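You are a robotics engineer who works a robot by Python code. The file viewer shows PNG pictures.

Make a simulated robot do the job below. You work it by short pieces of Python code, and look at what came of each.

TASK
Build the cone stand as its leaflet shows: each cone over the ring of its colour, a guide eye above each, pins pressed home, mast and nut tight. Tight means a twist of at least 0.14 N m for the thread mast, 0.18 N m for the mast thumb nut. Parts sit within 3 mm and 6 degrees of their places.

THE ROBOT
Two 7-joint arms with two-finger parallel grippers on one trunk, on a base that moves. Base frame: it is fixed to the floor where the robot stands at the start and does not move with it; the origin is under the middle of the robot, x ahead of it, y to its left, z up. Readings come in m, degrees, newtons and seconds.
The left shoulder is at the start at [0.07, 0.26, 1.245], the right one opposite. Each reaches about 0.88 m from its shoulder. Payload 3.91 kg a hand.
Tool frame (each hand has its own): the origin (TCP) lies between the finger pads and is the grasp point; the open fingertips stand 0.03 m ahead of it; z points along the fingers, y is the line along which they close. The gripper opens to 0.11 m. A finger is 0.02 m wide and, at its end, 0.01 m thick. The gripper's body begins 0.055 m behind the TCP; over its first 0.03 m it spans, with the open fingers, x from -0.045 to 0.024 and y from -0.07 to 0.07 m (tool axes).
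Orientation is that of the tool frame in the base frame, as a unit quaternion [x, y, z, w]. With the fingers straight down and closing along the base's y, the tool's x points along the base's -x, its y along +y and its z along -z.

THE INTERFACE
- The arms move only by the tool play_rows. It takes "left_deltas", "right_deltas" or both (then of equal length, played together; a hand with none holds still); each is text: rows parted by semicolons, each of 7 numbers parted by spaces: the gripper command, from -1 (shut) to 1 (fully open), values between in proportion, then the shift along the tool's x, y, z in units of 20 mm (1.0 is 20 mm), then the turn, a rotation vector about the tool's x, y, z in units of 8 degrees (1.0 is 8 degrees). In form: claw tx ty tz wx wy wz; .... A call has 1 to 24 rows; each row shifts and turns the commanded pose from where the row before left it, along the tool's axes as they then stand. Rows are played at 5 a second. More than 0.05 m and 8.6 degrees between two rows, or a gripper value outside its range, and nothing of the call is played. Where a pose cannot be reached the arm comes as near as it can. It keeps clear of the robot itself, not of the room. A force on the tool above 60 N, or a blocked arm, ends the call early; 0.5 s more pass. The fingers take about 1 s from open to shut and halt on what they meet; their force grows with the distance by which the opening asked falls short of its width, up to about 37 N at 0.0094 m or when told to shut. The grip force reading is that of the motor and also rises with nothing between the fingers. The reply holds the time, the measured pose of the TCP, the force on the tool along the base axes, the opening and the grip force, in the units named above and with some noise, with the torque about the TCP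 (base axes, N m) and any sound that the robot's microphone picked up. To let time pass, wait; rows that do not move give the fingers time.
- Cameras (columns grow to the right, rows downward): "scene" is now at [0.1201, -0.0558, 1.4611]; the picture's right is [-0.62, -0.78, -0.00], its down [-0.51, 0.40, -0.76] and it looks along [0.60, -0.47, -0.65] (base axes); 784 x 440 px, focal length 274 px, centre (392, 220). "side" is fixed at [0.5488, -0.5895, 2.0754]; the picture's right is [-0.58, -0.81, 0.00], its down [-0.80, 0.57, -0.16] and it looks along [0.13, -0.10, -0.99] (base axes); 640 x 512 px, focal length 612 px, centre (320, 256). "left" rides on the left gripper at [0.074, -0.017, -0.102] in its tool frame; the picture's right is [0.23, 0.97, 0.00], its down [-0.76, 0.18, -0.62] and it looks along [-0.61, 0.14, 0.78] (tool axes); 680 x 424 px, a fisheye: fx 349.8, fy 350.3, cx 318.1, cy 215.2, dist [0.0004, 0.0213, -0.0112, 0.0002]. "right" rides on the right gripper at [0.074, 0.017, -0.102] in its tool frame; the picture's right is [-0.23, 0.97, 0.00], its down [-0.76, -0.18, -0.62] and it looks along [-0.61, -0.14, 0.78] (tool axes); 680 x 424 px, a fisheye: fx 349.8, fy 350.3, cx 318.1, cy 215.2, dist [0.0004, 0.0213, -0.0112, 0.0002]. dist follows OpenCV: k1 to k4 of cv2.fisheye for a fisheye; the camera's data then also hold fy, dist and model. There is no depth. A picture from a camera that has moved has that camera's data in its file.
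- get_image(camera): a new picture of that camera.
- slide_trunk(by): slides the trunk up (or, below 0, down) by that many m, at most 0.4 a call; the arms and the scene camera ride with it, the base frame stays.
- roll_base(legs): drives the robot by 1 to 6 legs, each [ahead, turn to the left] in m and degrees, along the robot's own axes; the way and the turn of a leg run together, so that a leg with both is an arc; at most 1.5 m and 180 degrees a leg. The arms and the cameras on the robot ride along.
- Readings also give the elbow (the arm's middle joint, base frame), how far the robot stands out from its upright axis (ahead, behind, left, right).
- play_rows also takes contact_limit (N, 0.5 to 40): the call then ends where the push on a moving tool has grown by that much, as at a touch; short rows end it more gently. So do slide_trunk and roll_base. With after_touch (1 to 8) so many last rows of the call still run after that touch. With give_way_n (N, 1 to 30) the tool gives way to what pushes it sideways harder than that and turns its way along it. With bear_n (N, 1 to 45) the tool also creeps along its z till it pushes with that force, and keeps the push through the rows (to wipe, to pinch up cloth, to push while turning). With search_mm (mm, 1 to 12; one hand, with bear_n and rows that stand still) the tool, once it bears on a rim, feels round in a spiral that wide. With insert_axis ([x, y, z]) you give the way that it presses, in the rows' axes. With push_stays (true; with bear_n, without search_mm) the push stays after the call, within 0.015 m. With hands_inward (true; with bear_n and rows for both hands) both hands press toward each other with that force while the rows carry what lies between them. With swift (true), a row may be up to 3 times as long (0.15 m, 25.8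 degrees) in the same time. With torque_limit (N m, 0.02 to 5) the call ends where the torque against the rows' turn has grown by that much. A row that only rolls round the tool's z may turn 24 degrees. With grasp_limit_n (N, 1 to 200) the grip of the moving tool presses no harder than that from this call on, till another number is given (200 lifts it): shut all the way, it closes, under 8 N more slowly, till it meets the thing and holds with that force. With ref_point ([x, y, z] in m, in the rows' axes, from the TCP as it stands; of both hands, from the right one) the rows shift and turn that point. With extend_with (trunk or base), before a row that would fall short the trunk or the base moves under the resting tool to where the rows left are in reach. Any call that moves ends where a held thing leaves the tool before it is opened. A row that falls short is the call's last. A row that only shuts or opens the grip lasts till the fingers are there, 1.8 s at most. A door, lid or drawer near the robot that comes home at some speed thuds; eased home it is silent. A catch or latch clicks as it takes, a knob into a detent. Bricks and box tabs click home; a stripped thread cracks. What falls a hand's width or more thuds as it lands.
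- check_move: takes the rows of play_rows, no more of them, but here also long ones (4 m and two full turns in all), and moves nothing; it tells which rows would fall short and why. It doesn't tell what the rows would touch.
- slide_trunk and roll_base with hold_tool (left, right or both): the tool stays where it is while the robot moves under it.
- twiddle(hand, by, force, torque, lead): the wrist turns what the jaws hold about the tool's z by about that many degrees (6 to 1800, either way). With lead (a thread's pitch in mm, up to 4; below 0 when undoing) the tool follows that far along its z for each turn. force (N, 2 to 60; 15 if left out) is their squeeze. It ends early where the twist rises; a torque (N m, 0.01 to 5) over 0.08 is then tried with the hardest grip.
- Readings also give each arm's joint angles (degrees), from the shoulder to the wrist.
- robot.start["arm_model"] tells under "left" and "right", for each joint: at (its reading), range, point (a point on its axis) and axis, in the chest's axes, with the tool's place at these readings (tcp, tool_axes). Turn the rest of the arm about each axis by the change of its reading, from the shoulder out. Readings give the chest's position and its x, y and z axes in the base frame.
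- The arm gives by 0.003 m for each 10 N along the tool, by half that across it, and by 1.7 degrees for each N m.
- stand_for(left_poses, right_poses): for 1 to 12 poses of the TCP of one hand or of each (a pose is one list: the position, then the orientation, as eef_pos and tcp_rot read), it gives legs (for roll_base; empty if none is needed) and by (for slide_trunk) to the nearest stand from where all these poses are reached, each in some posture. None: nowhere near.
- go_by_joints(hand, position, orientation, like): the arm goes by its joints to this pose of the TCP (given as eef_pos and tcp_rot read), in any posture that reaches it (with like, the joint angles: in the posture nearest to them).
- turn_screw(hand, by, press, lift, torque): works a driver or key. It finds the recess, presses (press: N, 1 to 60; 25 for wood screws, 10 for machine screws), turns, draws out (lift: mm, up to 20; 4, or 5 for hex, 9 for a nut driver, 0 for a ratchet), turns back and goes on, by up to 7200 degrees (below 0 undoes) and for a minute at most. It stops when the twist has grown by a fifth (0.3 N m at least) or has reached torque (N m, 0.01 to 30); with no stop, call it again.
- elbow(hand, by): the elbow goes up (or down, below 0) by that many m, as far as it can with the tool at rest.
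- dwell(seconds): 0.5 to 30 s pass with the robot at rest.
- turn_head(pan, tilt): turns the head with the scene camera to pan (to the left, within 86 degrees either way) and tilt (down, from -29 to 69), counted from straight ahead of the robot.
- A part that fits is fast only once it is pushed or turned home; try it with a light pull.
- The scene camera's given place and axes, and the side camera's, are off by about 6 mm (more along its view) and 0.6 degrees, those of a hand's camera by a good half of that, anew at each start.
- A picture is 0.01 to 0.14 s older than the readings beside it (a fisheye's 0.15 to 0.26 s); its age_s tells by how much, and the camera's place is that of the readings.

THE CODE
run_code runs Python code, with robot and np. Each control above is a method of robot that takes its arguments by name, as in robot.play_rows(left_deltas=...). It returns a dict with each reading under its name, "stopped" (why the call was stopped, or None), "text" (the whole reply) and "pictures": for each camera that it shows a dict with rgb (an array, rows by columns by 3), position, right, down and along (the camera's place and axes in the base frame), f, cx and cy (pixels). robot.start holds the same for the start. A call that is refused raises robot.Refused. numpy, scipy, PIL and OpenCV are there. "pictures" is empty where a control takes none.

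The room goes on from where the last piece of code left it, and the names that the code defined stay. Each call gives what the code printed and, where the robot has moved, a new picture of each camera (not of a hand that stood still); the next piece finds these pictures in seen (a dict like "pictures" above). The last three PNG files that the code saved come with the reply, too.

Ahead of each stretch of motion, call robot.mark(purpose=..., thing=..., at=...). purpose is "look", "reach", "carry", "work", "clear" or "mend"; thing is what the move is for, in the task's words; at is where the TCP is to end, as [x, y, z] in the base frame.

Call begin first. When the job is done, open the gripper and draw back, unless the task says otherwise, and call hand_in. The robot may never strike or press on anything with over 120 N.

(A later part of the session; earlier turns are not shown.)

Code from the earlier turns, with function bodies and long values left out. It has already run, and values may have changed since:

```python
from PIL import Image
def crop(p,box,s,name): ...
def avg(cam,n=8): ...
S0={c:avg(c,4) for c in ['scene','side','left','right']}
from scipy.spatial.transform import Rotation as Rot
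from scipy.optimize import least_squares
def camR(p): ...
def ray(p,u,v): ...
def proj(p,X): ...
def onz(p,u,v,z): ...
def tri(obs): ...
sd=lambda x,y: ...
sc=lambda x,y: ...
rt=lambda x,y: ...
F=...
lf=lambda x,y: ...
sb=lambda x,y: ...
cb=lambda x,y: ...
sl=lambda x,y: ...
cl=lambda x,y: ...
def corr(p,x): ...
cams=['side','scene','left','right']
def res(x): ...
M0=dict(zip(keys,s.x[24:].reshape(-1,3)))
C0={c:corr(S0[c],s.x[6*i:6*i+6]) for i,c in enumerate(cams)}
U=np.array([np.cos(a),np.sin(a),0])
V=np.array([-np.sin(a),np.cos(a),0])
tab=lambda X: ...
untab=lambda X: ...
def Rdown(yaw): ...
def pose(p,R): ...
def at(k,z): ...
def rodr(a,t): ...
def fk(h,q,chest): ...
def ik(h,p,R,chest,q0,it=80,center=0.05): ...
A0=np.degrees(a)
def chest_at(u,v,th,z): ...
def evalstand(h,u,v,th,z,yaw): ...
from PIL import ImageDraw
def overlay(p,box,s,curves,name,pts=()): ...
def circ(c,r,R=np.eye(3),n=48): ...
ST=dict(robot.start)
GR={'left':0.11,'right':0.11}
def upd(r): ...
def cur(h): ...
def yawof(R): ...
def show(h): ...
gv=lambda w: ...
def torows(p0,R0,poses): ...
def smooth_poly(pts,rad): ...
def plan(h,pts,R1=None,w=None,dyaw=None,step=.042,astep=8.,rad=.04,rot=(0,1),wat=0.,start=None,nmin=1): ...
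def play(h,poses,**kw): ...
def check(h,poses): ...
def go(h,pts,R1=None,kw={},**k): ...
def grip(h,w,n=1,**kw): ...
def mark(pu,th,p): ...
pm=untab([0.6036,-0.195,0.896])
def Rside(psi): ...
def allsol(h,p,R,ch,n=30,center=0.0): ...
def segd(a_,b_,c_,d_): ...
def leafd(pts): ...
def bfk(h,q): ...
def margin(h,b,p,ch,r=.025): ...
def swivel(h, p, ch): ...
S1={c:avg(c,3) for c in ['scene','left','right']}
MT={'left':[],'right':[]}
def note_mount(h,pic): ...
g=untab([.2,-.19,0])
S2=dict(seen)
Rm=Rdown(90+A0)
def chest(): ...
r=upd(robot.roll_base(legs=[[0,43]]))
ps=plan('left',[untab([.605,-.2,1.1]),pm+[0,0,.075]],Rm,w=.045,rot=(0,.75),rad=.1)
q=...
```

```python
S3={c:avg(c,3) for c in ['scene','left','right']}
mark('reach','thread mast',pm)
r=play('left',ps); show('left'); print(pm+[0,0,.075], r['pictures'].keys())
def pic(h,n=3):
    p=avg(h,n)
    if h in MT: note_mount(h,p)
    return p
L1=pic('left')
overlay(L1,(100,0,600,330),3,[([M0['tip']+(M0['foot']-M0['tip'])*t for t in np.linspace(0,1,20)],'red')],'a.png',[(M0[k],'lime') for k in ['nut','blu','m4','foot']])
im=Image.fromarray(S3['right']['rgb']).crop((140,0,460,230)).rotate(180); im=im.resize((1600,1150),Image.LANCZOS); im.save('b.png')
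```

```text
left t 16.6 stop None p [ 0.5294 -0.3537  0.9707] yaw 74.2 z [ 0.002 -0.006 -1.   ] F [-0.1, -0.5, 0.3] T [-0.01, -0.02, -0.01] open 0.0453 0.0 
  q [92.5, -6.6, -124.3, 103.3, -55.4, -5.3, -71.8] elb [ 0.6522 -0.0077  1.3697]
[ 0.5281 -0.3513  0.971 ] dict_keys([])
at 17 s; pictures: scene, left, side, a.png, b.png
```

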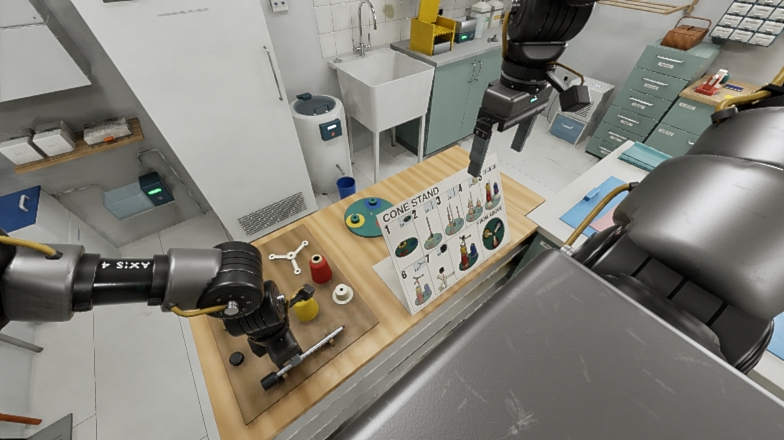

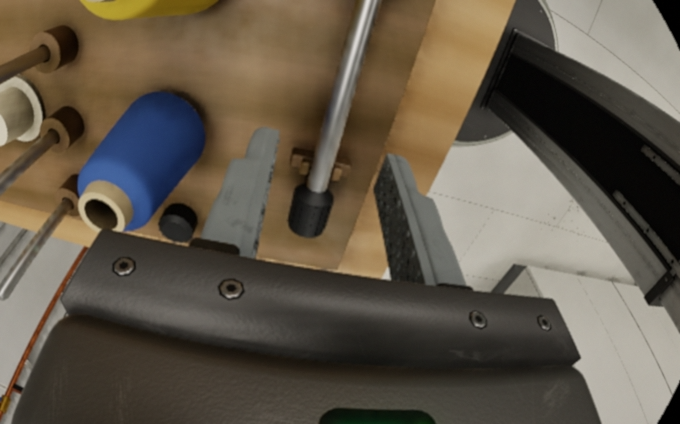

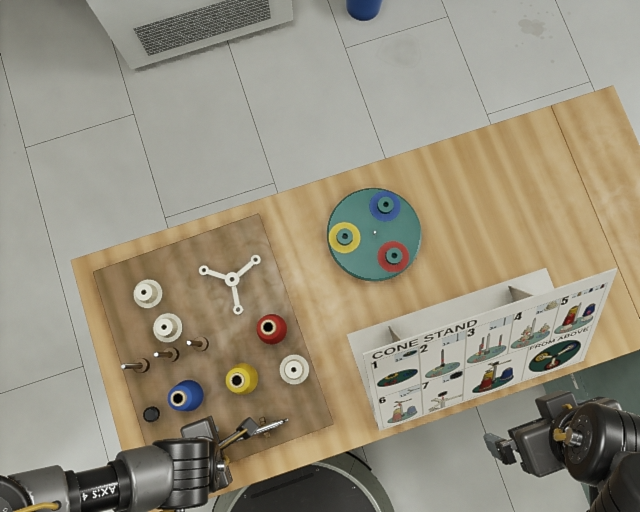

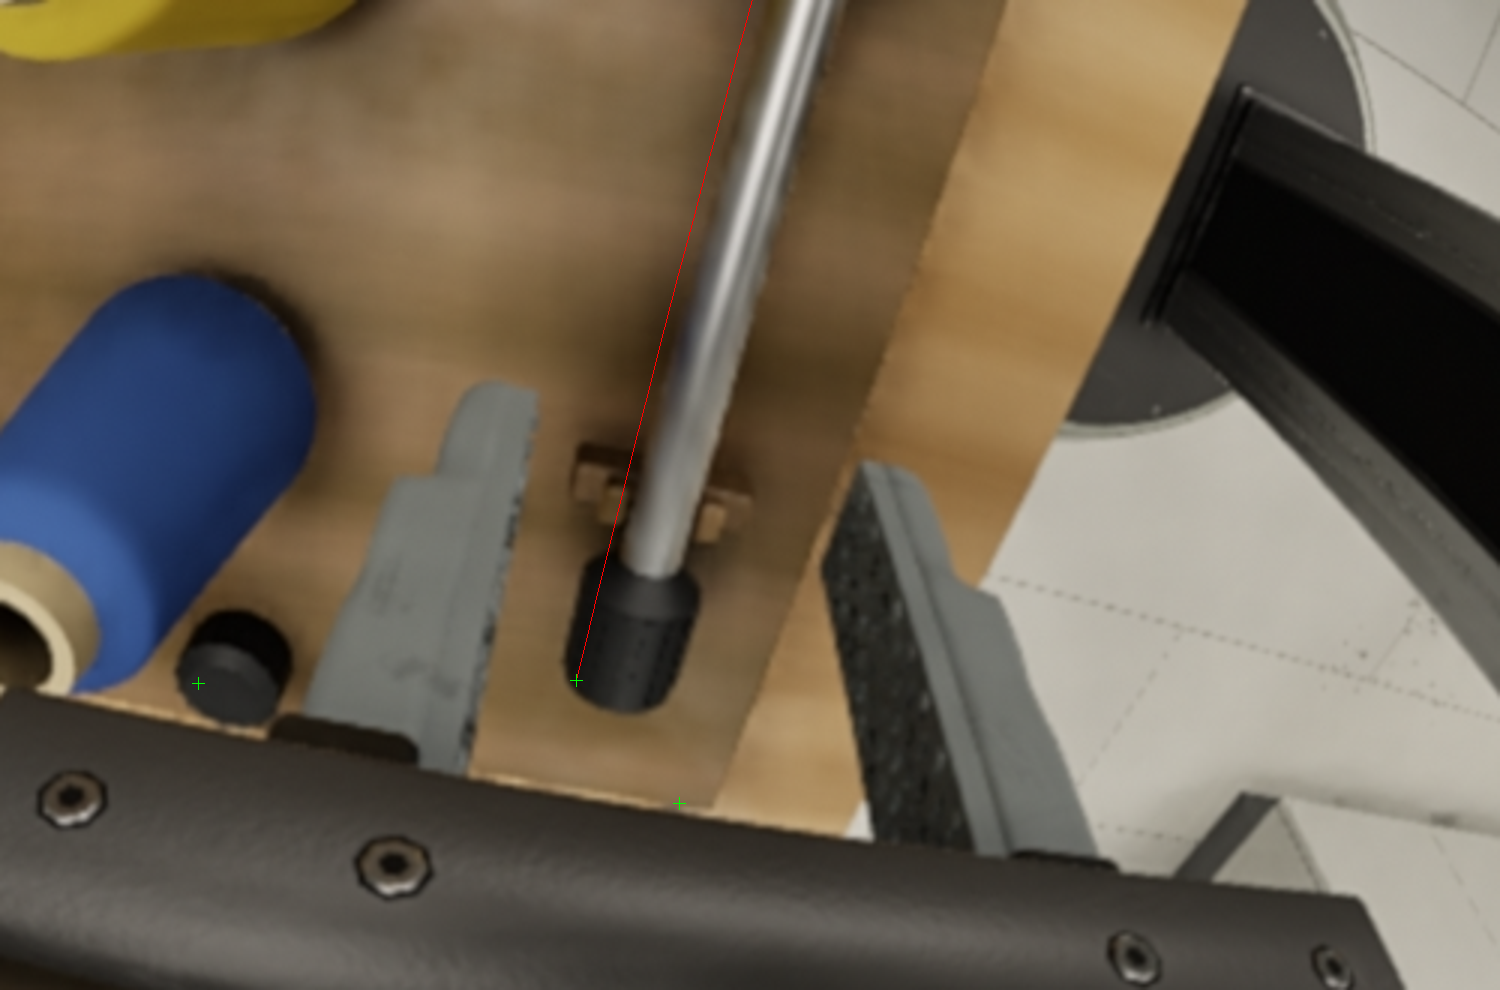

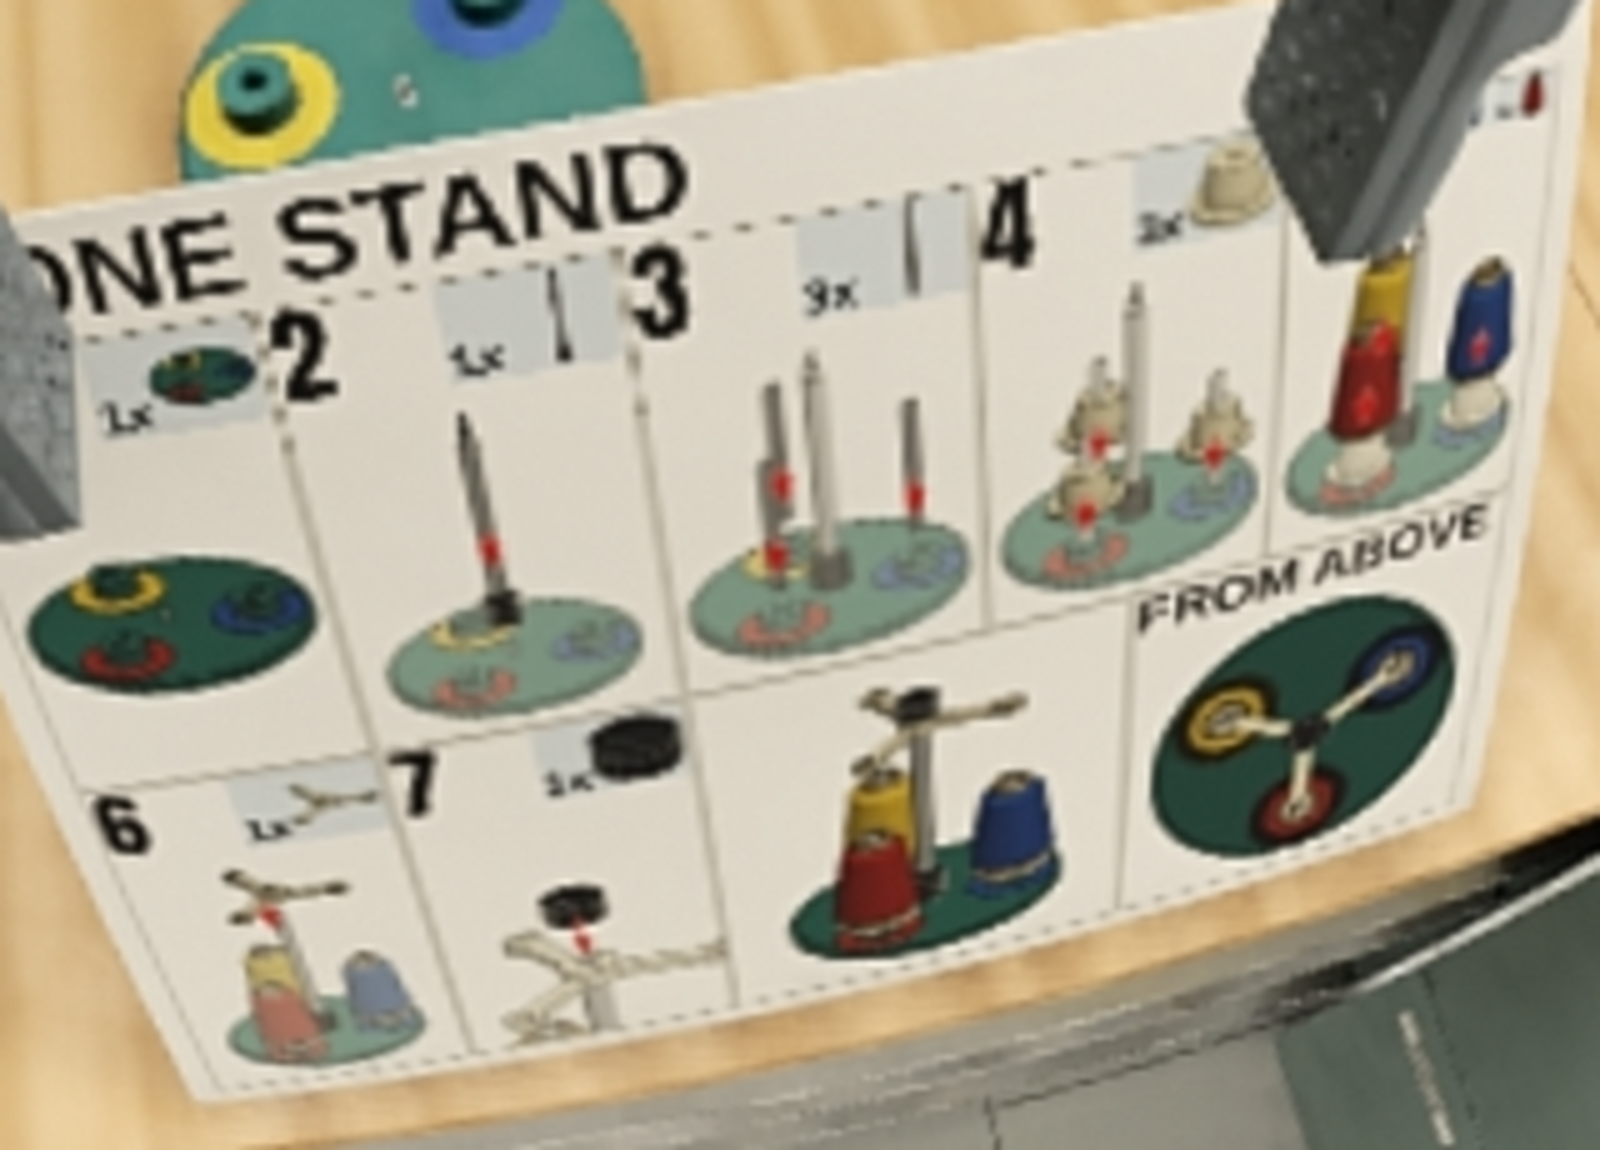

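```python
from scipy.ndimage import map_coordinates
from scipy.optimize import minimize
MC={c:np.zeros(6) for c in cams}   # mount corrections in the camera's own axes
def cc(p,c,x=None):
    x=MC[c] if x is None else x; q=dict(p); R=camR(p); q['position']=p['position']+R@x[:3]
    R=R@Rot.from_rotvec(x[3:6]).as_matrix(); q['right'],q['down'],q['along']=R.T; return q
for i,c in enumerate(cams):
    R=camR(S0[c]); MC[c]=np.r_[R.T@(C0[c]['position']-S0[c]['position']),Rot.from_matrix(R.T@camR(C0[c])).as_rotvec()]
def samp(p,X,g=None):
    uv=proj(p,X); g=p['rgb'].astype(float).mean(2) if g is None else g
    return map_coordinates(g,[uv[...,1]-.5,uv[...,0]-.5],order=1,mode='nearest')
def findcirc(p,c,r,pol=1,search=.008,g=None,arc=None,fixr=False):
    g=p['rgb'].astype(float).mean(2) if g is None else g
    c=np.array(c,float); px=np.linalg.norm(c-p['position'])/p['f']; d=min(1.0*px,.7*r)
    t=np.linspace(0,2*np.pi,48,endpoint=False) if arc is None else np.radians(np.linspace(*arc,40)); E=np.c_[np.cos(t),np.sin(t),0*t]
    def sc_(C,r): 
        v=pol*(samp(p,C[...,None,:]+E*(r+d),g)-samp(p,C[...,None,:]+E*(r-d),g)); return (np.sign(v)*np.sqrt(np.abs(v))).mean(-1)
    gr=np.arange(-search,search+1e-9,px/2.5); G=np.stack(np.meshgrid(gr,gr,[0]),-1).reshape(-1,3)+c
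    b=G[sc_(G,r).argmax()]
    f=lambda x:-sc_(b+np.r_[x[:2],0]*px,r+(0 if fixr else x[2]*px))
    o=minimize(f,[0,0,0],method='Nelder-Mead',options=dict(initial_simplex=np.r_[np.zeros((1,3)),np.eye(3)*.3],xatol=.01))
    return b+np.r_[o.x[:2],0]*px,r+(0 if fixr else o.x[2]*px),-o.fun
VW={'side':('side',S0['side'])}
for n,S in [('0',S0),('1',S1),('2',S2),('3',S3)]:
    for c in ['scene','left','right']: VW[c+n]=(c,S[c])
VW['L1']=('left',L1)
RAD={'h1':.0045,'h2':.0045,'h3':.0045,'red':.009,'yel':.009,'blu':.009,'g0':.0045,'g1':.004,'g2':.004,'g3':.004,'sy':.005,'sb':.005,'sr':.005}
MP=dict(M0); OB={}
def sheet(views,ks,name,search=.009):
    W=Image.new('RGB',(110*len(ks),110*len(views))); D=ImageDraw.Draw(W); out={}
    for i,v in enumerate(views):
        c,p=VW[v]; q=cc(p,c); H_,W_=p['rgb'].shape[:2]
        for j,k in enumerate(ks):
            u=proj(q,MP[k])
            if not(4<u[0]<W_-4 and 4<u[1]<H_-4): continue
            X,r_,s_=findcirc(q,MP[k],RAD[k],search=search,fixr=True); u=proj(q,X)
            if s_<(4.5 if k[0]=='s' else 7): continue
            out[v,k]=u; hw=max(7,2*RAD[k]*p['f']/np.linalg.norm(X-p['position']))
            W.paste(Image.fromarray(p['rgb']).transform((108,108),Image.EXTENT,(u[0]-hw,u[1]-hw,u[0]+hw,u[1]+hw),Image.BICUBIC),(110*j,110*i))
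            D.ellipse([110*j+52,110*i+52,110*j+55,110*i+55],fill='red'); D.text((110*j,110*i),'%s %s %.0f'%(v,k,s_),fill='magenta')
    W.save(name); return out
cand=sheet(list(VW),list(RAD),'a.png')
```

```text
at 17 s; pictures: a.png
```

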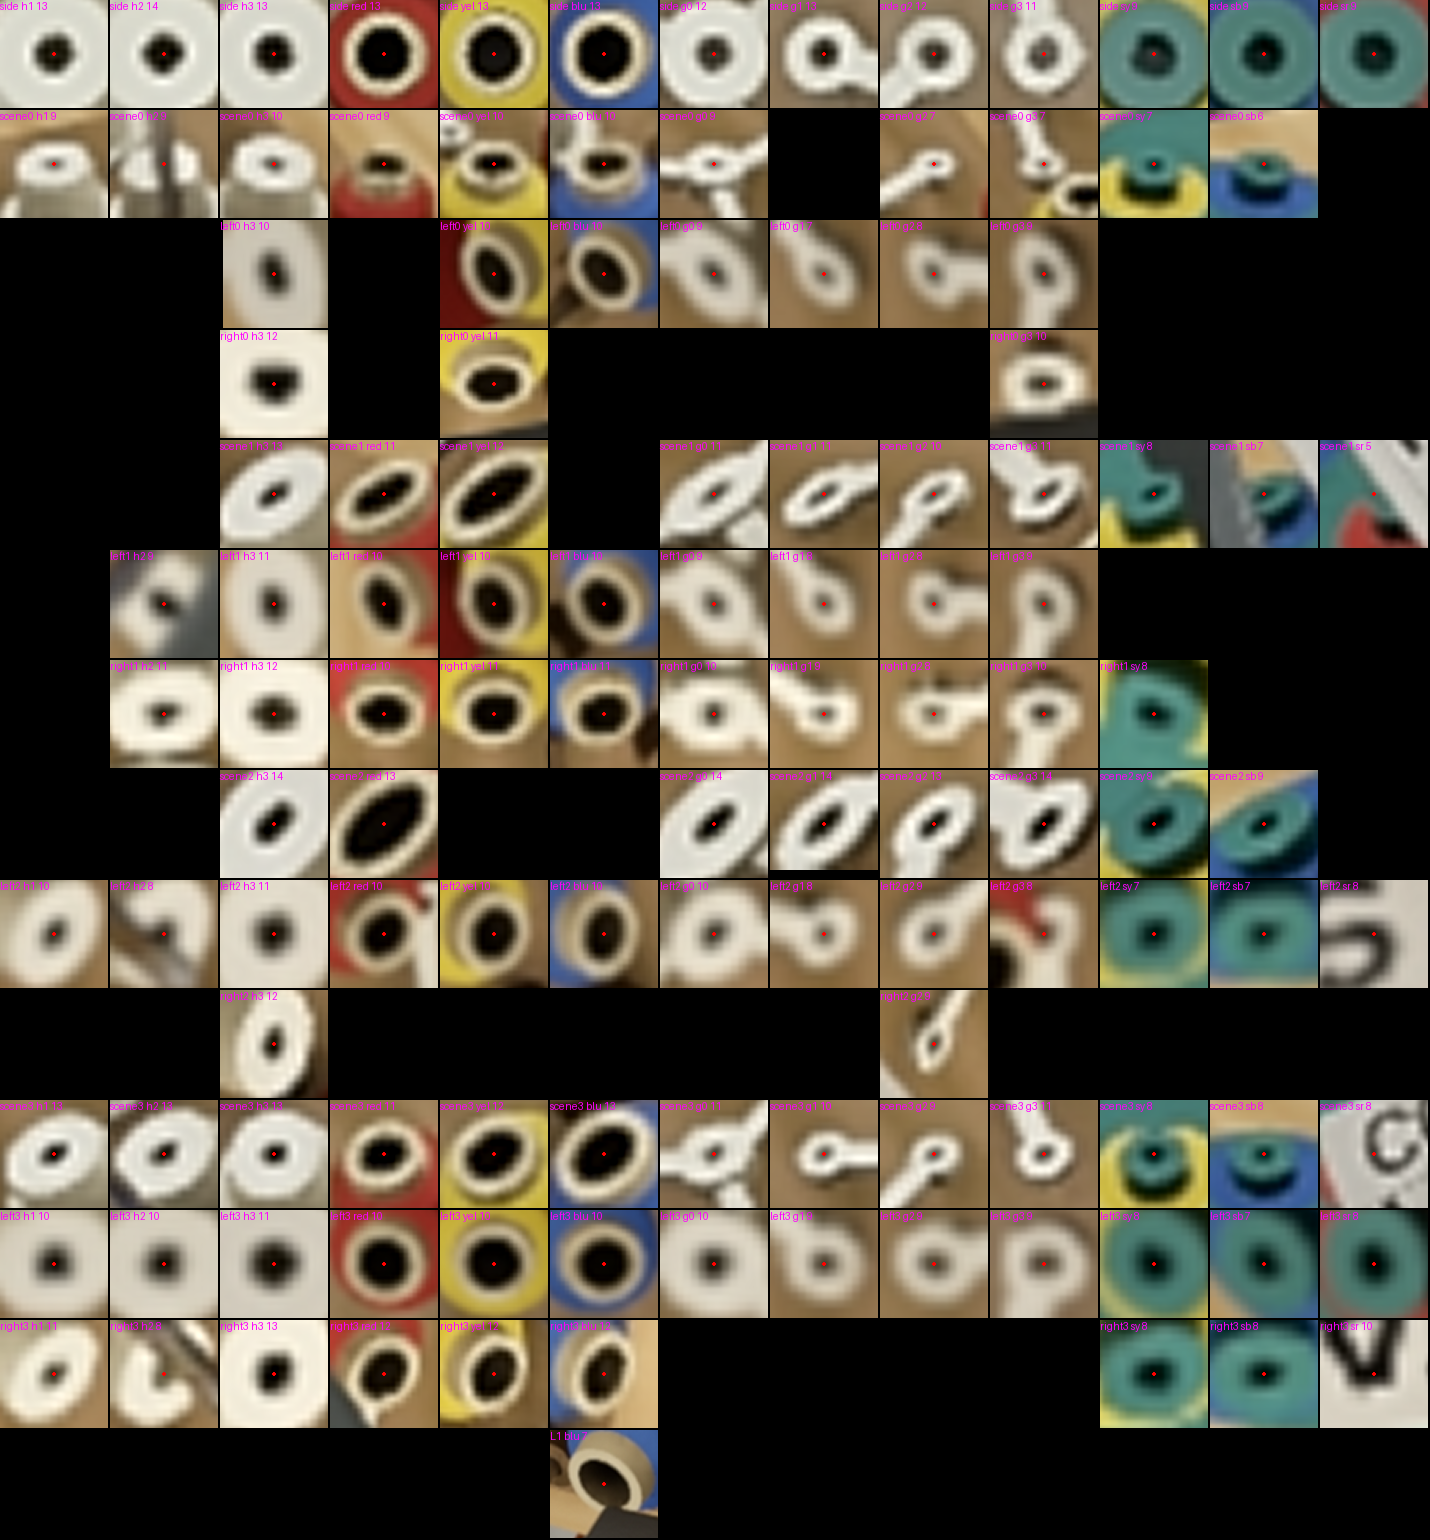

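```python
bad=[('scene0','h2'),('scene1','sr'),('left1','h2'),('left2','h2'),('left2','g3'),('left2','sr'),('scene3','sr'),('right3','h2'),('right3','sr'),('L1','blu')]
OB={k:v for k,v in cand.items() if k not in bad}
for k in ['m1','m2','m3','m4','p1','p2','p3','nut','tip','stud']:
    for c,uv in F[k].items(): OB[(c if c=='side' else c+'0',k)]=np.array(uv)
OB['L1','m4']=np.array([100+713/3,806/3]); OB['L1','nut']=np.array([100+228/3,685/3])
q=cc(L1,'left'); X,r_,s_=findcirc(q,onz(q,101,213,MP['blu'][2]),.009,search=.003); print(r_,s_); OB['L1','blu']=proj(q,X)
GROUPS=[['m1','m2','m3','m4'],['h1','h2','h3'],['red','yel','blu'],['p1','p2','p3'],['g1','g2','g3'],['sy','sb','sr']]
EXTRA=[]
def BA(verbose=True):
    ks=sorted({k for v,k in OB}); byv={}
    for (v,k),u in OB.items(): byv.setdefault(v,[]).append((ks.index(k),u))
    def res(x,rep=False):
        X=x[24:].reshape(-1,3); r=[]; mc={c:x[6*i:6*i+6] for i,c in enumerate(cams)}
        for v,l in byv.items():
            c,p=VW[v]; e=proj(cc(p,c,mc[c]),X[[i for i,u in l]])-np.array([u for i,u in l]); r+=list(e.ravel()/.3)
            if rep: print(v,len(l),np.round(e.mean(0),2),np.round(np.abs(e).max(),2),ks[l[np.abs(e).max(1).argmax()][0]],end=' | ')
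        for i,c in enumerate(cams):
            s=1 if i<2 else .55
            r+=list(x[6*i:6*i+3]/(np.array([.004,.004,.008])*s))+list(x[6*i+3:6*i+6]/(np.radians(.5)*s))
        for g in GROUPS:
            z=np.array([X[ks.index(k),2] for k in g if k in ks]); r+=list((z-z.mean())/.0003)
        for f in EXTRA: r+=list(f(mc,dict(zip(ks,X))))
        return np.array(r)
    s=least_squares(res,np.r_[np.concatenate([MC[c] for c in cams]),np.array([MP[k] for k in ks]).ravel()],x_scale=.001,loss='soft_l1')
    for i,c in enumerate(cams): MC[c]=s.x[6*i:6*i+6]
    MP.update(zip(ks,s.x[24:].reshape(-1,3)))
    sg=np.sqrt(np.diag(np.linalg.pinv(s.jac.T@s.jac)))
    if verbose:
        res(s.x,True); print()
        for i,c in enumerate(cams): print(c,MC[c],'+-',sg[6*i:6*i+6])
BA()
for k in MP: print(k,tab(MP[k]),tab(MP[k]-M0[k]))
q=cc(L1,'left')
print([tab(onz(q,100+x/3,y/3,MP['tip'][2])) for x,y in [(812,0),(660,540)]])
p,R=cur('left'); 
overlay(q,(200,80,480,300),5,[([p+R@np.array([x,s*ST['left_opening']/2,z]) for x,z in [(.01,-.03),(.01,0),(.01,.03),(-.01,.03),(-.01,0),(-.01,-.03)]],'red') for s in (1,-1)],'a.png')
```

```text
0.00955056306623969 8.40790968380343
side 23 [0. 0.] 0.28 nut | scene0 20 [-0.09  0.09] 0.88 m4 | left0 10 [-0.13  0.19] 0.66 yel | right0 6 [-0.34  0.11] 0.92 nut | scene1 9 [0.15 0.05] 0.44 g3 | left1 8 [-0.02 -0.6 ] 0.92 g1 | right1 10 [-0.   -0.03] 0.3 blu | scene2 8 [-0.15 -0.16] 0.5 sy | left2 10 [-0.18 -0.34] 1.08 blu | right2 2 [ 0.1 -1.2] 1.54 h3 | scene3 12 [ 0.13 -0.03] 0.3 h3 | left3 13 [0.23 0.24] 0.55 g2 | right3 7 [0.2 0.1] 0.68 sb | L1 3 [ 0.04 -0.04] 0.15 m4 | 
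side [ 0.0037 -0.001   0.0013 -0.0023  0.0026  0.0089] +- [0.0034 0.0029 0.0018 0.0025 0.0028 0.0013]
scene [-0.0031  0.0011 -0.0023  0.0015  0.0107  0.0021] +- [0.001  0.0011 0.001  0.0014 0.0013 0.0007]
left [-0.0018  0.0013 -0.0036 -0.0009 -0.0145  0.0013] +- [0.0005 0.0008 0.0008 0.0014 0.0009 0.0005]
right [-0.002  -0.0009 -0.0039  0.0041  0.001   0.0084] +- [0.0009 0.001  0.0011 0.0015 0.0014 0.0008]
m1 [ 0.9997 -0.0591  0.8659] [-0.006  -0.0096  0.007 ]
m2 [ 0.9962 -0.4085  0.8658] [-0.0095 -0.0065  0.007 ]
m3 [ 0.5588 -0.403   0.8659] [-0.0058 -0.0022  0.007 ]
m4 [ 0.5607 -0.0546  0.8658] [-0.0027 -0.0041  0.0069]
h1 [ 0.9187 -0.1493  0.9033] [-0.006  -0.0079  0.0068]
h3 [ 0.6813 -0.3686  0.9032] [-0.0058 -0.0037  0.0067]
red [ 0.7686 -0.3544  0.9643] [-0.0065 -0.005   0.0068]
yel [ 0.6992 -0.27    0.9642] [-0.0052 -0.0042  0.0066]
blu [ 0.7057 -0.1622  0.9642] [-0.0042 -0.0047  0.0067]
p1 [ 0.7907 -0.0959  0.9873] [-0.0036 -0.0066  0.0055]
p2 [ 0.7905 -0.1554  0.9873] [-0.0042 -0.0061  0.0054]
p3 [ 0.7896 -0.2157  0.9872] [-0.0051 -0.0057  0.0053]
g0 [ 0.8866 -0.3143  0.8828] [-0.0077 -0.0061  0.0072]
g1 [ 0.9242 -0.2676  0.8766] [-0.0076 -0.0066  0.007 ]
g2 [ 0.9088 -0.3703  0.8766] [-0.0079 -0.0062  0.007 ]
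g3 [ 0.8275 -0.3051  0.8767] [-0.0068 -0.0053  0.0071]
nut [ 0.6967 -0.0859  0.8839] [-0.0038 -0.0056  0.0081]
tip [ 0.598  -0.3267  0.8875] [-0.0055 -0.003   0.0066]
sy [ 0.8891 -0.5513  0.89  ] [-0.0095 -0.0041  0.0061]
sb [ 0.9205 -0.6505  0.89  ] [-0.0111 -0.0041  0.0061]
stud [ 0.8766 -0.6098  0.8868] [-0.0103 -0.0037  0.0066]
L_tr [ 0.662  -0.9062  1.1225] [0. 0. 0.]
L_bl [ 0.5222 -0.4808  0.8592] [0. 0. 0.]
L_br [ 0.5107 -0.9036  0.8578] [0. 0. 0.]
sr [ 0.8191 -0.6284  0.8901] [-0.0099 -0.0033  0.0062]
h2 [ 0.8417 -0.165   0.9032] [-0.0058 -0.0067  0.0068]
foot [ 0.6036 -0.1091  0.8809] [0. 0. 0.]
[array([ 0.5981, -0.2668,  0.8875]), array([ 0.5989, -0.1538,  0.8875])]
at 17 s; pictures: a.png
```

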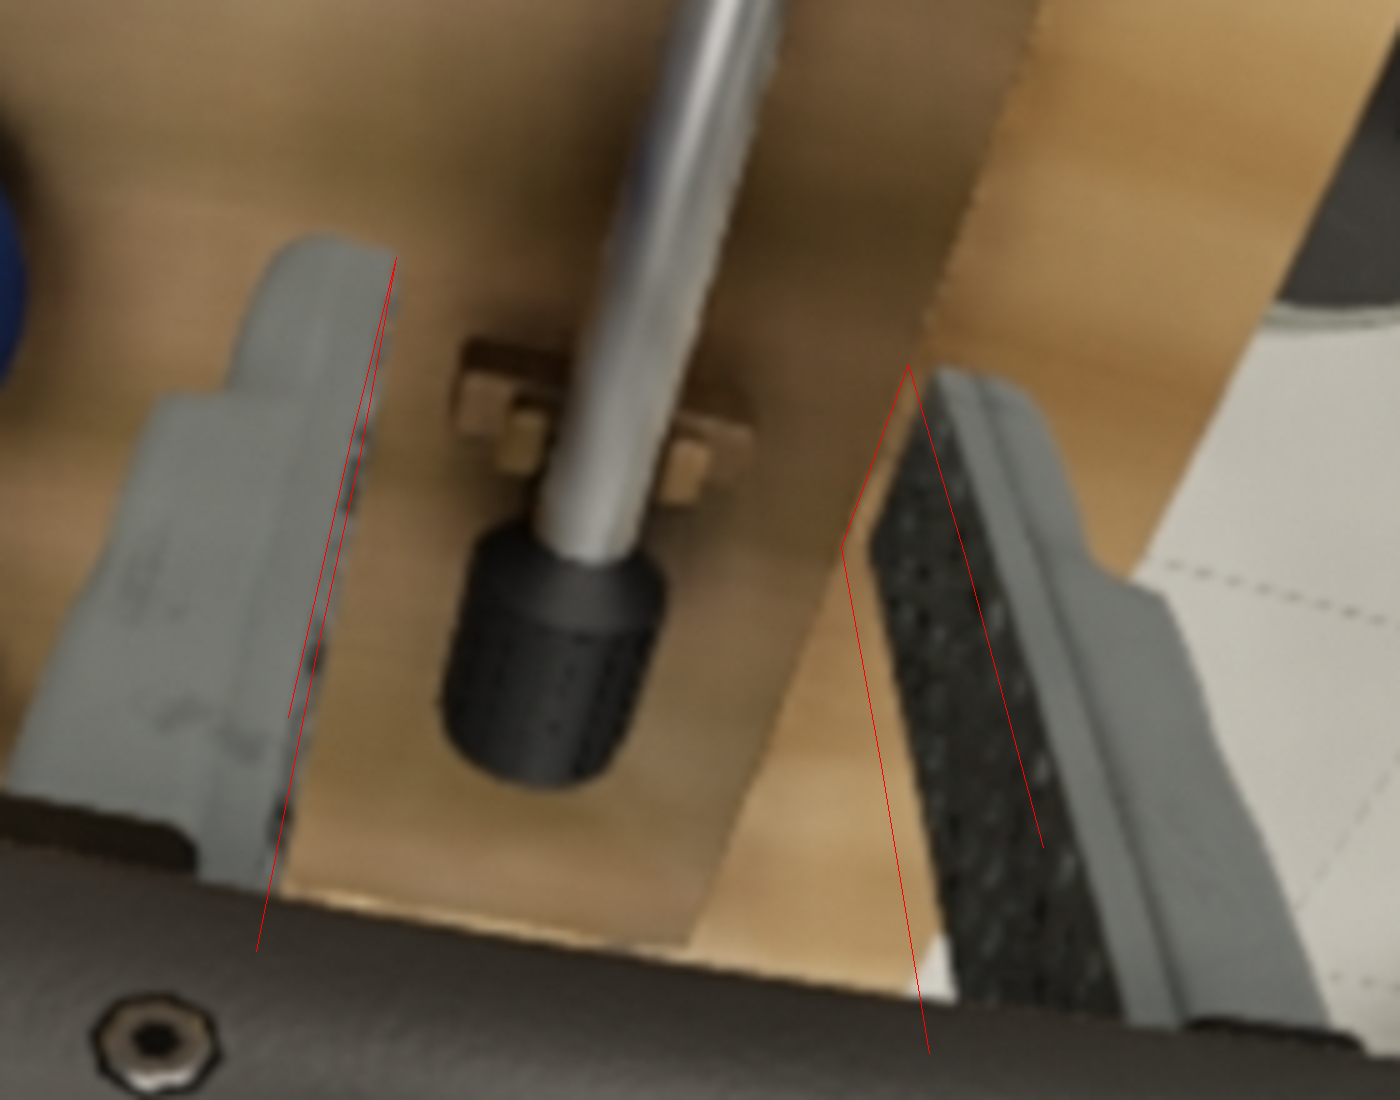

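```python
for h in MT:
    print(h,S1[h]['position']-S0[h]['position'],np.degrees(Rot.from_matrix(camR(S1[h])@camR(S0[h]).T).as_rotvec()))
    Rm_=Rot.from_matrix([m[1] for m in MT[h]]); print(np.degrees((Rm_*Rm_.mean().inv()).as_rotvec()))
for S in [S0,S1,S2,S3]:
    R=camR(S['left']); print(R.T@(S['right']['position']-S['left']['position']),np.degrees(Rot.from_matrix(R.T@camR(S['right'])).as_rotvec()))
def toolcam(h):
    q=dict(S0[h]); q['position']=np.mean([m[0] for m in MT[h]],0); q['right'],q['down'],q['along']=Rot.from_matrix([m[1] for m in MT[h]]).mean().as_matrix().T; return q
W=Image.new('RGB',(1600,800))
for i,(h,box) in enumerate([('left',(175,105,225,170)),('left',(420,160,470,225)),('right',(180,165,230,230)),('right',(425,110,475,175))]):
    W.paste(Image.fromarray(S3[h]['rgb']).crop(box).resize((400,520),Image.BICUBIC),(400*i,0))
W.crop((0,0,1600,520)).save('a.png')
```

```text
left [ 0.0011 -0.0009  0.1262] [ 0.0803 -0.0005  0.0379]
[[ 0.0575 -0.0254 -0.028 ]
 [ 0.0575 -0.0254 -0.0308]
 [-0.0082  0.0754  0.0467]
 [ 0.0301  0.0485  0.1286]
 [-0.137  -0.073  -0.1165]]
right [ 0.001  -0.0003  0.1256] [ 0.0289  0.0782 -0.1216]
[[-0.0769  0.0017 -0.0128]
 [-0.0769  0.0017 -0.0128]
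 [ 0.0594  0.0439 -0.0066]
 [ 0.0944 -0.0473  0.0322]]
[-0.3107 -0.1768 -0.1185] [  0.0369 -16.3207  20.4497]
[-0.31   -0.177  -0.1185] [  0.116  -16.4607  20.5422]
[-0.3104 -0.1773 -0.1178] [ -0.0003 -16.5372  20.5213]
[-0.3112 -0.1783 -0.1181] [ -0.0082 -16.3671  20.4741]
at 17 s; pictures: a.png
```

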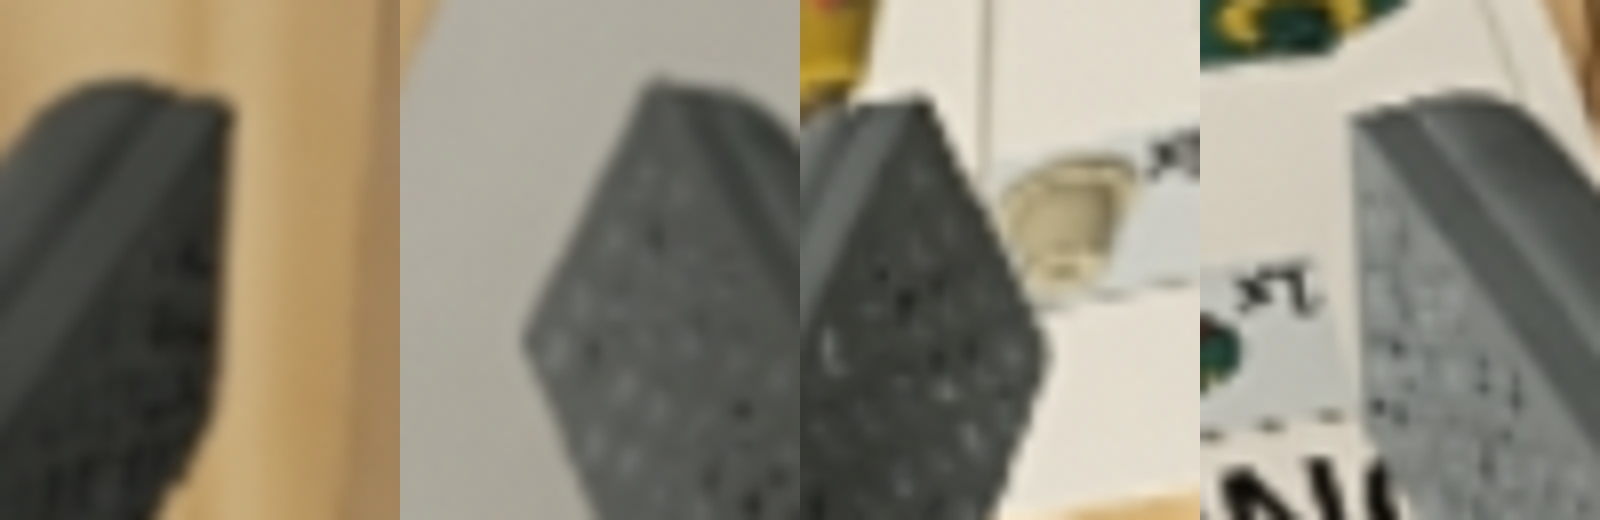

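```python
FT=[('left',.11,-1,1,204.6,117.8),('left',.11,-1,-1,202.4,155),('left',.11,1,1,451.8,169.5),('left',.11,1,-1,435.1,202.8),
('left',.0453,1,1,387.6,153.6),('left',.0453,1,-1,373.8,189.6),('left',.0453,-1,1,279.8,131.4),
('right',.1102,-1,1,195.9,176.8),('right',.1102,-1,-1,211.5,209.6),('right',.1102,1,1,443.9,124.5),('right',.1102,1,-1,444.9,162.5)]
VC={}; FP=np.zeros(3)
def BA(verbose=True):
    global FP
    ks=sorted({k for v,k in OB}); byv={}
    for (v,k),u in OB.items(): byv.setdefault(v,[]).append((ks.index(k),u))
    vs=list(byv); n0=27+3*len(ks); TC={h:toolcam(h) for h in MT}
    def res(x,rep=False):
        X=x[27:n0].reshape(-1,3); r=[]; mc={c:x[6*i:6*i+6] for i,c in enumerate(cams)}; fp=x[24:27]; vc=x[n0:].reshape(-1,6)
        for j,(v,l) in enumerate(byv.items()):
            c,p=VW[v]; e=proj(cc(p,c,mc[c]+vc[j]),X[[i for i,u in l]])-np.array([u for i,u in l]); r+=list(e.ravel()/.25)
            if rep: print(v,len(l),np.round(np.abs(e).max(),2),ks[l[np.abs(e).max(1).argmax()][0]],np.round(vc[j]*1000,1))
        r+=list((vc/np.r_[[.0004]*3,[.001]*3]).ravel())
        for i,c in enumerate(cams):
            s=1 if i<2 else .55
            r+=list(x[6*i:6*i+3]/(np.array([.004,.004,.008])*s))+list(x[6*i+3:6*i+6]/(np.radians(.5)*s))
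        for g in GROUPS:
            z=np.array([X[ks.index(k),2] for k in g if k in ks]); r+=list((z-z.mean())/.0003)
        r+=list(fp/[.0005,.001,.001]); Q={h:cc(TC[h],h,mc[h]) for h in TC}
        e=np.array([proj(Q[h],[sx*(.01+fp[0]),sy*(w/2+fp[1]),.03+fp[2]])-(u,v) for h,w,sy,sx,u,v in FT]); r+=list(e.ravel()/.8)
        if rep: print('fingers',fp,np.round(e,1).tolist())
        for f in EXTRA: r+=list(f(Q,dict(zip(ks,X))))
        return np.array(r)
    s=least_squares(res,np.r_[np.concatenate([MC[c] for c in cams]),FP,np.array([MP[k] for k in ks]).ravel(),np.concatenate([VC.get(v,np.zeros(6)) for v in vs])],x_scale=.001,loss='soft_l1',f_scale=2,max_nfev=12)
    for i,c in enumerate(cams): MC[c]=s.x[6*i:6*i+6]
    MP.update(zip(ks,s.x[27:n0].reshape(-1,3))); FP=s.x[24:27]; VC.update(zip(vs,s.x[n0:].reshape(-1,6)))
    sg=np.sqrt(np.diag(np.linalg.pinv(s.jac.T@s.jac)))
    if verbose:
        res(s.x,True)
    for i,c in enumerate(cams): print(c,MC[c],'+-',sg[6*i:6*i+6])
BA()
for k in MP: print(k,tab(MP[k]))
q=cc(L1,'left',MC['left']+VC['L1'])
print([tab(onz(q,100+x/3,y/3,MP['tip'][2])) for x,y in [(812,0),(660,540),(778,0),(846,0)]])
print('rest',tab(onz(q,200+690/5,80+440/5,MP['tip'][2])))
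```

```text
side 23 0.34 tip [ 0.  -0.   0.  -0.   0.   0.1]
scene0 20 0.54 tip [ 0.   0.2 -0.3 -1.2 -0.2 -0.4]
left0 10 0.25 yel [-0.1  0.1 -0.1  0.1 -0.4 -0.2]
right0 6 0.42 nut [-0.3  0.1  0.1 -0.2 -1.6  1.8]
scene1 9 0.23 g3 [-0.  -0.   0.1  0.3  0.1 -0.1]
left1 8 0.17 g1 [-0.  -0.2 -0.1  1.1 -0.7  0.8]
right1 10 0.21 blu [-0.1 -0.1 -0.   0.  -0.4 -0.4]
scene2 8 0.26 sy [-0.1 -0.2  0.1  0.8  0.1  0.5]
left2 10 0.4 sb [-0.3 -0.1 -0.4 -0.5 -0.4 -0.8]
right2 2 0.43 h3 [ 0.  -0.3 -0.2  1.2  1.4 -1. ]
scene3 12 0.2 sy [ 0.1 -0.   0.1  0.1  0.1 -0.1]
left3 13 0.31 g2 [ 0.2  0.3  0.3 -1.2  1.2  0.3]
right3 7 0.35 h1 [ 0.5  0.2  0.3 -0.9  0.7  0.2]
L1 3 0.14 nut [-0.  -0.1  0.2  0.5 -0.   0.2]
fingers [-0.0004  0.0011 -0.0004] [[0.4, 0.1], [0.3, 1.7], [-0.4, 0.3], [0.3, -0.6], [-0.3, 0.1], [0.1, -0.5], [-0.2, -0.6], [-0.5, 0.1], [0.1, -0.3], [-0.2, -0.3], [0.6, 0.3]]
side [ 0.004  -0.0005  0.0029 -0.0009  0.0003  0.0048] +- [0.0026 0.0025 0.0018 0.0023 0.0024 0.0016]
scene [-0.0015  0.0022 -0.0021  0.0021  0.0068 -0.0006] +- [0.001  0.0013 0.0011 0.0014 0.0013 0.0012]
left [-0.0037  0.0006 -0.0018 -0.0009 -0.0095  0.0001] +- [0.0002 0.0006 0.001  0.0013 0.0011 0.0009]
right [-0.0009 -0.0024 -0.0007  0.0025  0.0021  0.0059] +- [0.0003 0.0006 0.001  0.0014 0.0012 0.001 ]
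m1 [ 1.0004 -0.056   0.8635]
m2 [ 0.9984 -0.406   0.8635]
m3 [ 0.5604 -0.4024  0.8635]
m4 [ 0.561  -0.0541  0.8637]
h1 [ 0.92   -0.1465  0.9005]
h3 [ 0.6829 -0.3676  0.9003]
red [ 0.77   -0.3529  0.9617]
yel [ 0.7003 -0.2689  0.9616]
blu [ 0.7066 -0.161   0.9617]
p1 [ 0.7911 -0.094   0.985 ]
p2 [ 0.7912 -0.1536  0.9849]
p3 [ 0.7906 -0.214   0.9848]
g0 [ 0.8883 -0.3122  0.8799]
g1 [ 0.9258 -0.2653  0.8738]
g2 [ 0.9106 -0.3682  0.8737]
g3 [ 0.8291 -0.3034  0.8739]
nut [ 0.6973 -0.0844  0.8808]
tip [ 0.5997 -0.326   0.8848]
sy [ 0.892  -0.5498  0.8868]
sb [ 0.9238 -0.649   0.8867]
stud [ 0.8796 -0.6081  0.8838]
L_tr [ 0.662  -0.9062  1.1225]
L_bl [ 0.5222 -0.4808  0.8592]
L_br [ 0.5107 -0.9036  0.8578]
sr [ 0.8222 -0.6267  0.8868]
h2 [ 0.8429 -0.1628  0.9004]
foot [ 0.6036 -0.1091  0.8809]
[array([ 0.5991, -0.2662,  0.8848]), array([ 0.5995, -0.1528,  0.8848]), array([ 0.6047, -0.2646,  0.8848]), array([ 0.5935, -0.2679,  0.8848])]
rest [ 0.5905 -0.164   0.8848]
at 17 s; pictures: none, as the robot has not moved
```

```python
EST={}
def rawcur(h): return np.array(ST[h+'_eef_pos'],float),Rot.from_quat(ST[h+'_tcp_rot']).as_matrix()
def tcp_from_pic(h,p):
    t=toolcam(h); R=camR(p)@camR(t).T; return p['position']-R@t['position'],R
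def upd(r):
    ST.update({k:v for k,v in r.items() if k!='pictures'}); EST.clear(); LOG.append({k:v for k,v in r.items() if k!='pictures'}); return r
LOG=[]
def cur(h):
    if h not in EST:
        pc=robot.get_image(camera=h)['pictures'][h]; p1,R1=tcp_from_pic(h,pc); p0,R0=rawcur(h)
        if np.linalg.norm(p1-p0)<.002:
            note_mount(h,pc); EST[h]=((p0+p1)/2,Rot.from_matrix([R0,R1]).mean().as_matrix())
        else: EST[h]=(p1,R1)
    return EST[h][0].copy(),EST[h][1].copy()
def pic(h,n=3,name=None):
    p=avg(h,n)
    if h in MT:
        x,R=cur(h); t=toolcam(h); p['position']=x+R@t['position']; p['right'],p['down'],p['along']=(R@camR(t)).T; p['tcp']=(x,R)
    if name: VW[name]=(h,p)
    return cc(p,h)
pm=untab([0.5993,-0.195,0.902])
mark('reach','thread mast',pm)
show('left')
go('left',[pm],Rm,step=.03); show('left'); print(pm)
p,R=cur('left')
if np.linalg.norm(p-pm)<.003:
    r=grip('left',0.0); show('left'); print(r['text'])
```

```text
left t 16.6 stop None p [ 0.5293 -0.3538  0.97  ] yaw 74.2 z [ 0.001  -0.0051 -1.    ] F [-0.1, -0.5, 0.3] T [-0.01, -0.02, -0.01] open 0.0453 0.0 
  q [92.5, -6.6, -124.3, 103.3, -55.4, -5.3, -71.8] elb [ 0.6522 -0.0077  1.3697]
left t 17.9 stop None p [ 0.5232 -0.3478  0.9026] yaw 74.2 z [-0.0046  0.0033 -1.    ] F [0.6, 0.3, -0.2] T [0.02, -0.02, 0.02] open 0.0453 0.0 
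  q [81.5, -5.7, -124.5, 95.9, -57.3, -11.5, -78.6] elb [ 0.6491 -0.0032  1.2999]
[ 0.524  -0.3501  0.902 ]
left t 18.7 stop None p [ 0.5255 -0.3484  0.9027] yaw 74.2 z [-0.0019  0.0034 -1.    ] F [3.0, -0.3, 0.3] T [-0.07, -0.05, -0.01] open 0.012 36.5 
  q [81.5, -5.7, -124.5, 95.7, -57.3, -11.4, -78.6] elb [ 0.6491 -0.0032  1.2999]
time_s: 18.7
left_eef_pos: [0.5236, -0.3482, 0.9017]
left_tcp_rot: [-0.604, 0.797, 0.002, 0.0]
left_wrist_force: [3.0, -0.3, 0.3]
left_mean force: [1.15, 0.04, 0.36]
left_torque: [-0.07, -0.05, -0.01]
left_opening: 0.012
left_grip_force: 36.5
left_joint angles: [81.5, -5.7, -124.5, 95.7, -57.3, -11.4, -78.6]
left_elbow: [0.6239, -0.179, 1.2999]
right_eef_pos: [0.3254, -0.7596, 1.3164]
right_tcp_rot: [0.144, 0.99, -0.001, 0.0]
right_wrist_force: [-0.1, -0.3, 0.1]
right_mean force: [0.32, -0.07, -0.26]
right_torque: [0.02, -0.02, -0.02]
right_opening: 0.1102
right_grip_force: 0.0
right_joint angles: [2.2, 129.9, 11.9, 133.2, -68.2, 37.0, 144.2]
right_elbow: [0.0823, -0.7945, 1.6207]
left joints allow a turn about the tool's z of: [100.0, -260.0]
trunk travel left (down, up): [-0.88, 0.06]
robot x, y, heading: [0.1461, -0.2456, -16.5]
stands out: [0.502, 0.284, 0.323, 0.63]
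chest position: [0.147, -0.2438, 1.3695]
chest axes: [[0.959, -0.2833, -0.0006], [0.2833, 0.959, 0.0002], [0.0005, -0.0003, 1.0]]
head pan, tilt: [-38.1, 47.9]
at 19 s; pictures: scene, left, side
```

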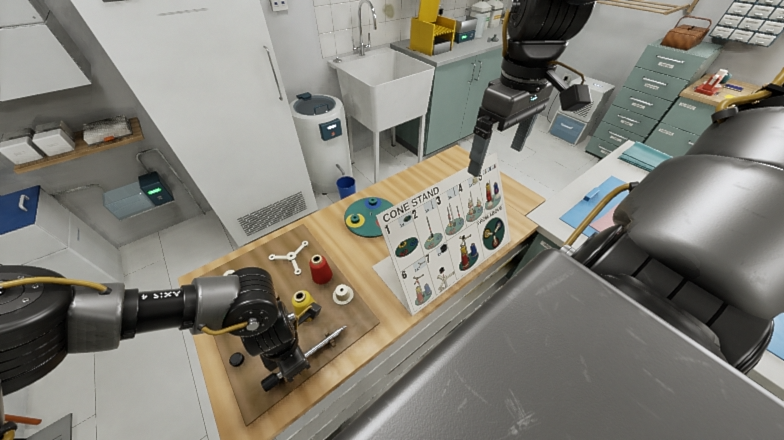

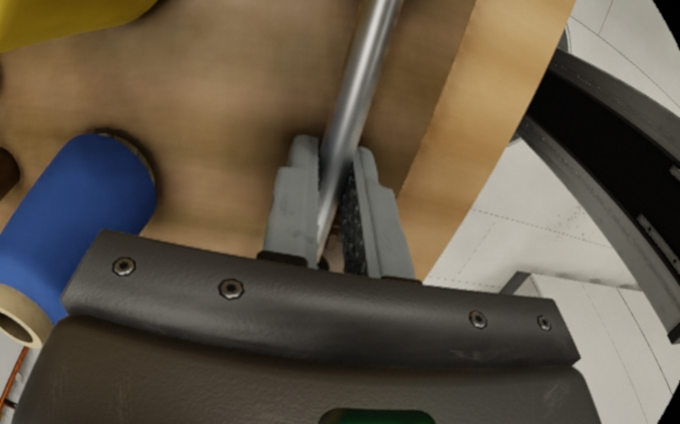

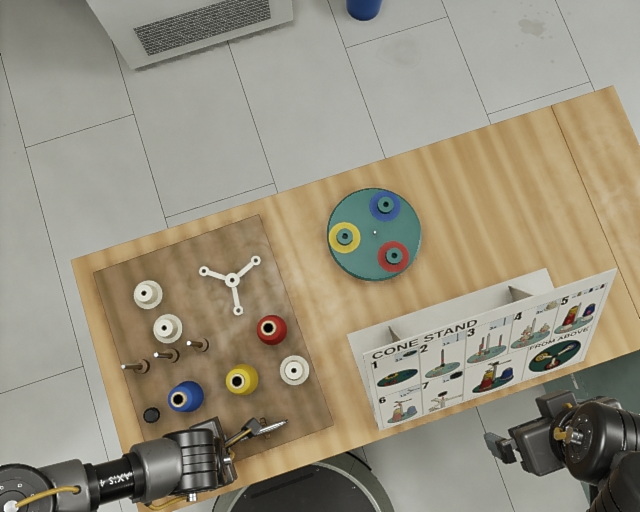

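```python
L2=pic('left'); pg,Rg=cur('left')
tip_l=Rg.T@(untab([.5995,-.326,.885])-pg); ax_l=Rg.T@(-V); print(tip_l,ax_l)
CMD={}
def cmd(h): return CMD[h] if h in CMD else cur(h)
_plan=plan
def plan(h,pts,R1=None,**k):
    k.setdefault('start',cmd(h)); return _plan(h,pts,R1,**k)
def play(h,poses,**kw):
    rows=torows(*cmd(h),poses); n=len(rows); k=int(np.ceil(n/24)); m=int(np.ceil(n/k))
    for i in range(0,n,m):
        r=upd(robot.play_rows(**{h+'_deltas':';'.join(rows[i:i+m])},**kw)); l=poses[min(i+m,n)-1]; GR[h]=l[2]; CMD[h]=(l[0].copy(),l[1].copy())
        if r['stopped'] or 'bear_n' in kw or 'give_way_n' in kw: CMD.pop(h); 
        if r['stopped']: break
    return r
def check(h,poses):
    k=int(np.ceil(len(poses)/24)); ps=poses[::-1][::k][::-1]
    r=robot.check_move(**{h+'_deltas':';'.join(torows(*cmd(h),ps))}); print(len(poses),r['text']); return 'every row is in reach' in r['text']
Rl=Rot.from_rotvec(-np.radians(50)*U).as_matrix()@Rm
Hl=untab([.68,-.2,1.10])
ps=plan('left',[pg+[0,0,.12],Hl],Rl,rot=(.25,1),rad=.06); check('left',ps)
zr=-Rl[:,0]; Rr=np.array([U,np.cross(zr,U),zr]).T
tipw=Hl+Rl@tip_l; Hr=tipw+zr*.035; Hr0=tipw-zr*.05
print(tab(Hr),tab(Hr0))
for X in [Hr0,Hr]:
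    print()
    for q,e in allsol('right',X,Rr,chest(),30): print(np.round(q),tab(e))
```

```text
[0.1331 0.0005 0.0173] [ 1.     -0.0019 -0.0028]
10 every row is in reach
[ 0.6795 -0.2763  1.164 ] [ 0.6795 -0.331   1.2292]

[-49. 147.  35. 119.  -7.  22.  -1.] [ 0.5339 -0.65    1.5666]
[ 75.  38. -50. 116. -84.  13. -13.] [ 0.5771 -0.6759  1.3079]
[ 75.  38. -50. 116. -84.  13. -13.] [ 0.5771 -0.6759  1.3079]
[ 76.  39. -52. 116. -82.  14. -12.] [ 0.5756 -0.6794  1.3136]
[ 76.  39. -52. 116. -82.  14. -12.] [ 0.5752 -0.6805  1.3155]
[ 79.  41. -58. 117. -77.  15. -12.] [ 0.5716 -0.6882  1.3303]
[ 81.  42. -61. 117. -74.  15. -12.] [ 0.5695 -0.6923  1.3397]
[ 95.  45. -82. 118. -58.  18.  -9.] [ 0.5576 -0.7067  1.3963]
[ 124.   39. -129.  119.  -22.   22.   -3.] [ 0.538  -0.681   1.5235]
[ 130.   34. -143.  119.  -10.   22.   -1.] [ 0.5348 -0.6553  1.56  ]
[ 132.   32. -146.  119.   -6.   22.   -0.] [ 0.5343 -0.6468  1.5692]
[ 132.   32. -147.  119.   -5.   22.   -0.] [ 0.5341 -0.6438  1.5722]
[ 132.   32. -147.  119.   -5.   22.   -0.] [ 0.5341 -0.6438  1.5722]

[ 66.  30. -50. 114. -84.   1. -15.] [ 0.5899 -0.6284  1.2488]
[ 66.  30. -50. 114. -84.   1. -15.] [ 0.5899 -0.6284  1.2488]
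[ 66.  30. -50. 114. -84.   1. -15.] [ 0.5899 -0.6284  1.2488]
[ 66.  30. -50. 114. -84.   1. -15.] [ 0.5899 -0.6284  1.2488]
[ 70.  33. -57. 114. -78.   3. -14.] [ 0.5899 -0.6415  1.2703]
[ 71.  33. -60. 115. -75.   3. -13.] [ 0.59   -0.6453  1.2778]
[ 82.  37. -78. 116. -60.   6. -11.] [ 0.5899 -0.6632  1.3328]
[ 86.  37. -83. 116. -56.   7. -10.] [ 0.5898 -0.6656  1.3491]
[  98.   37. -102.  117.  -41.    9.   -8.] [ 0.5893 -0.6642  1.405 ]
[ 122.   22. -147.  118.    1.   11.    1.] [ 0.5874 -0.5875  1.5385]
at 19 s; pictures: scene, side
```

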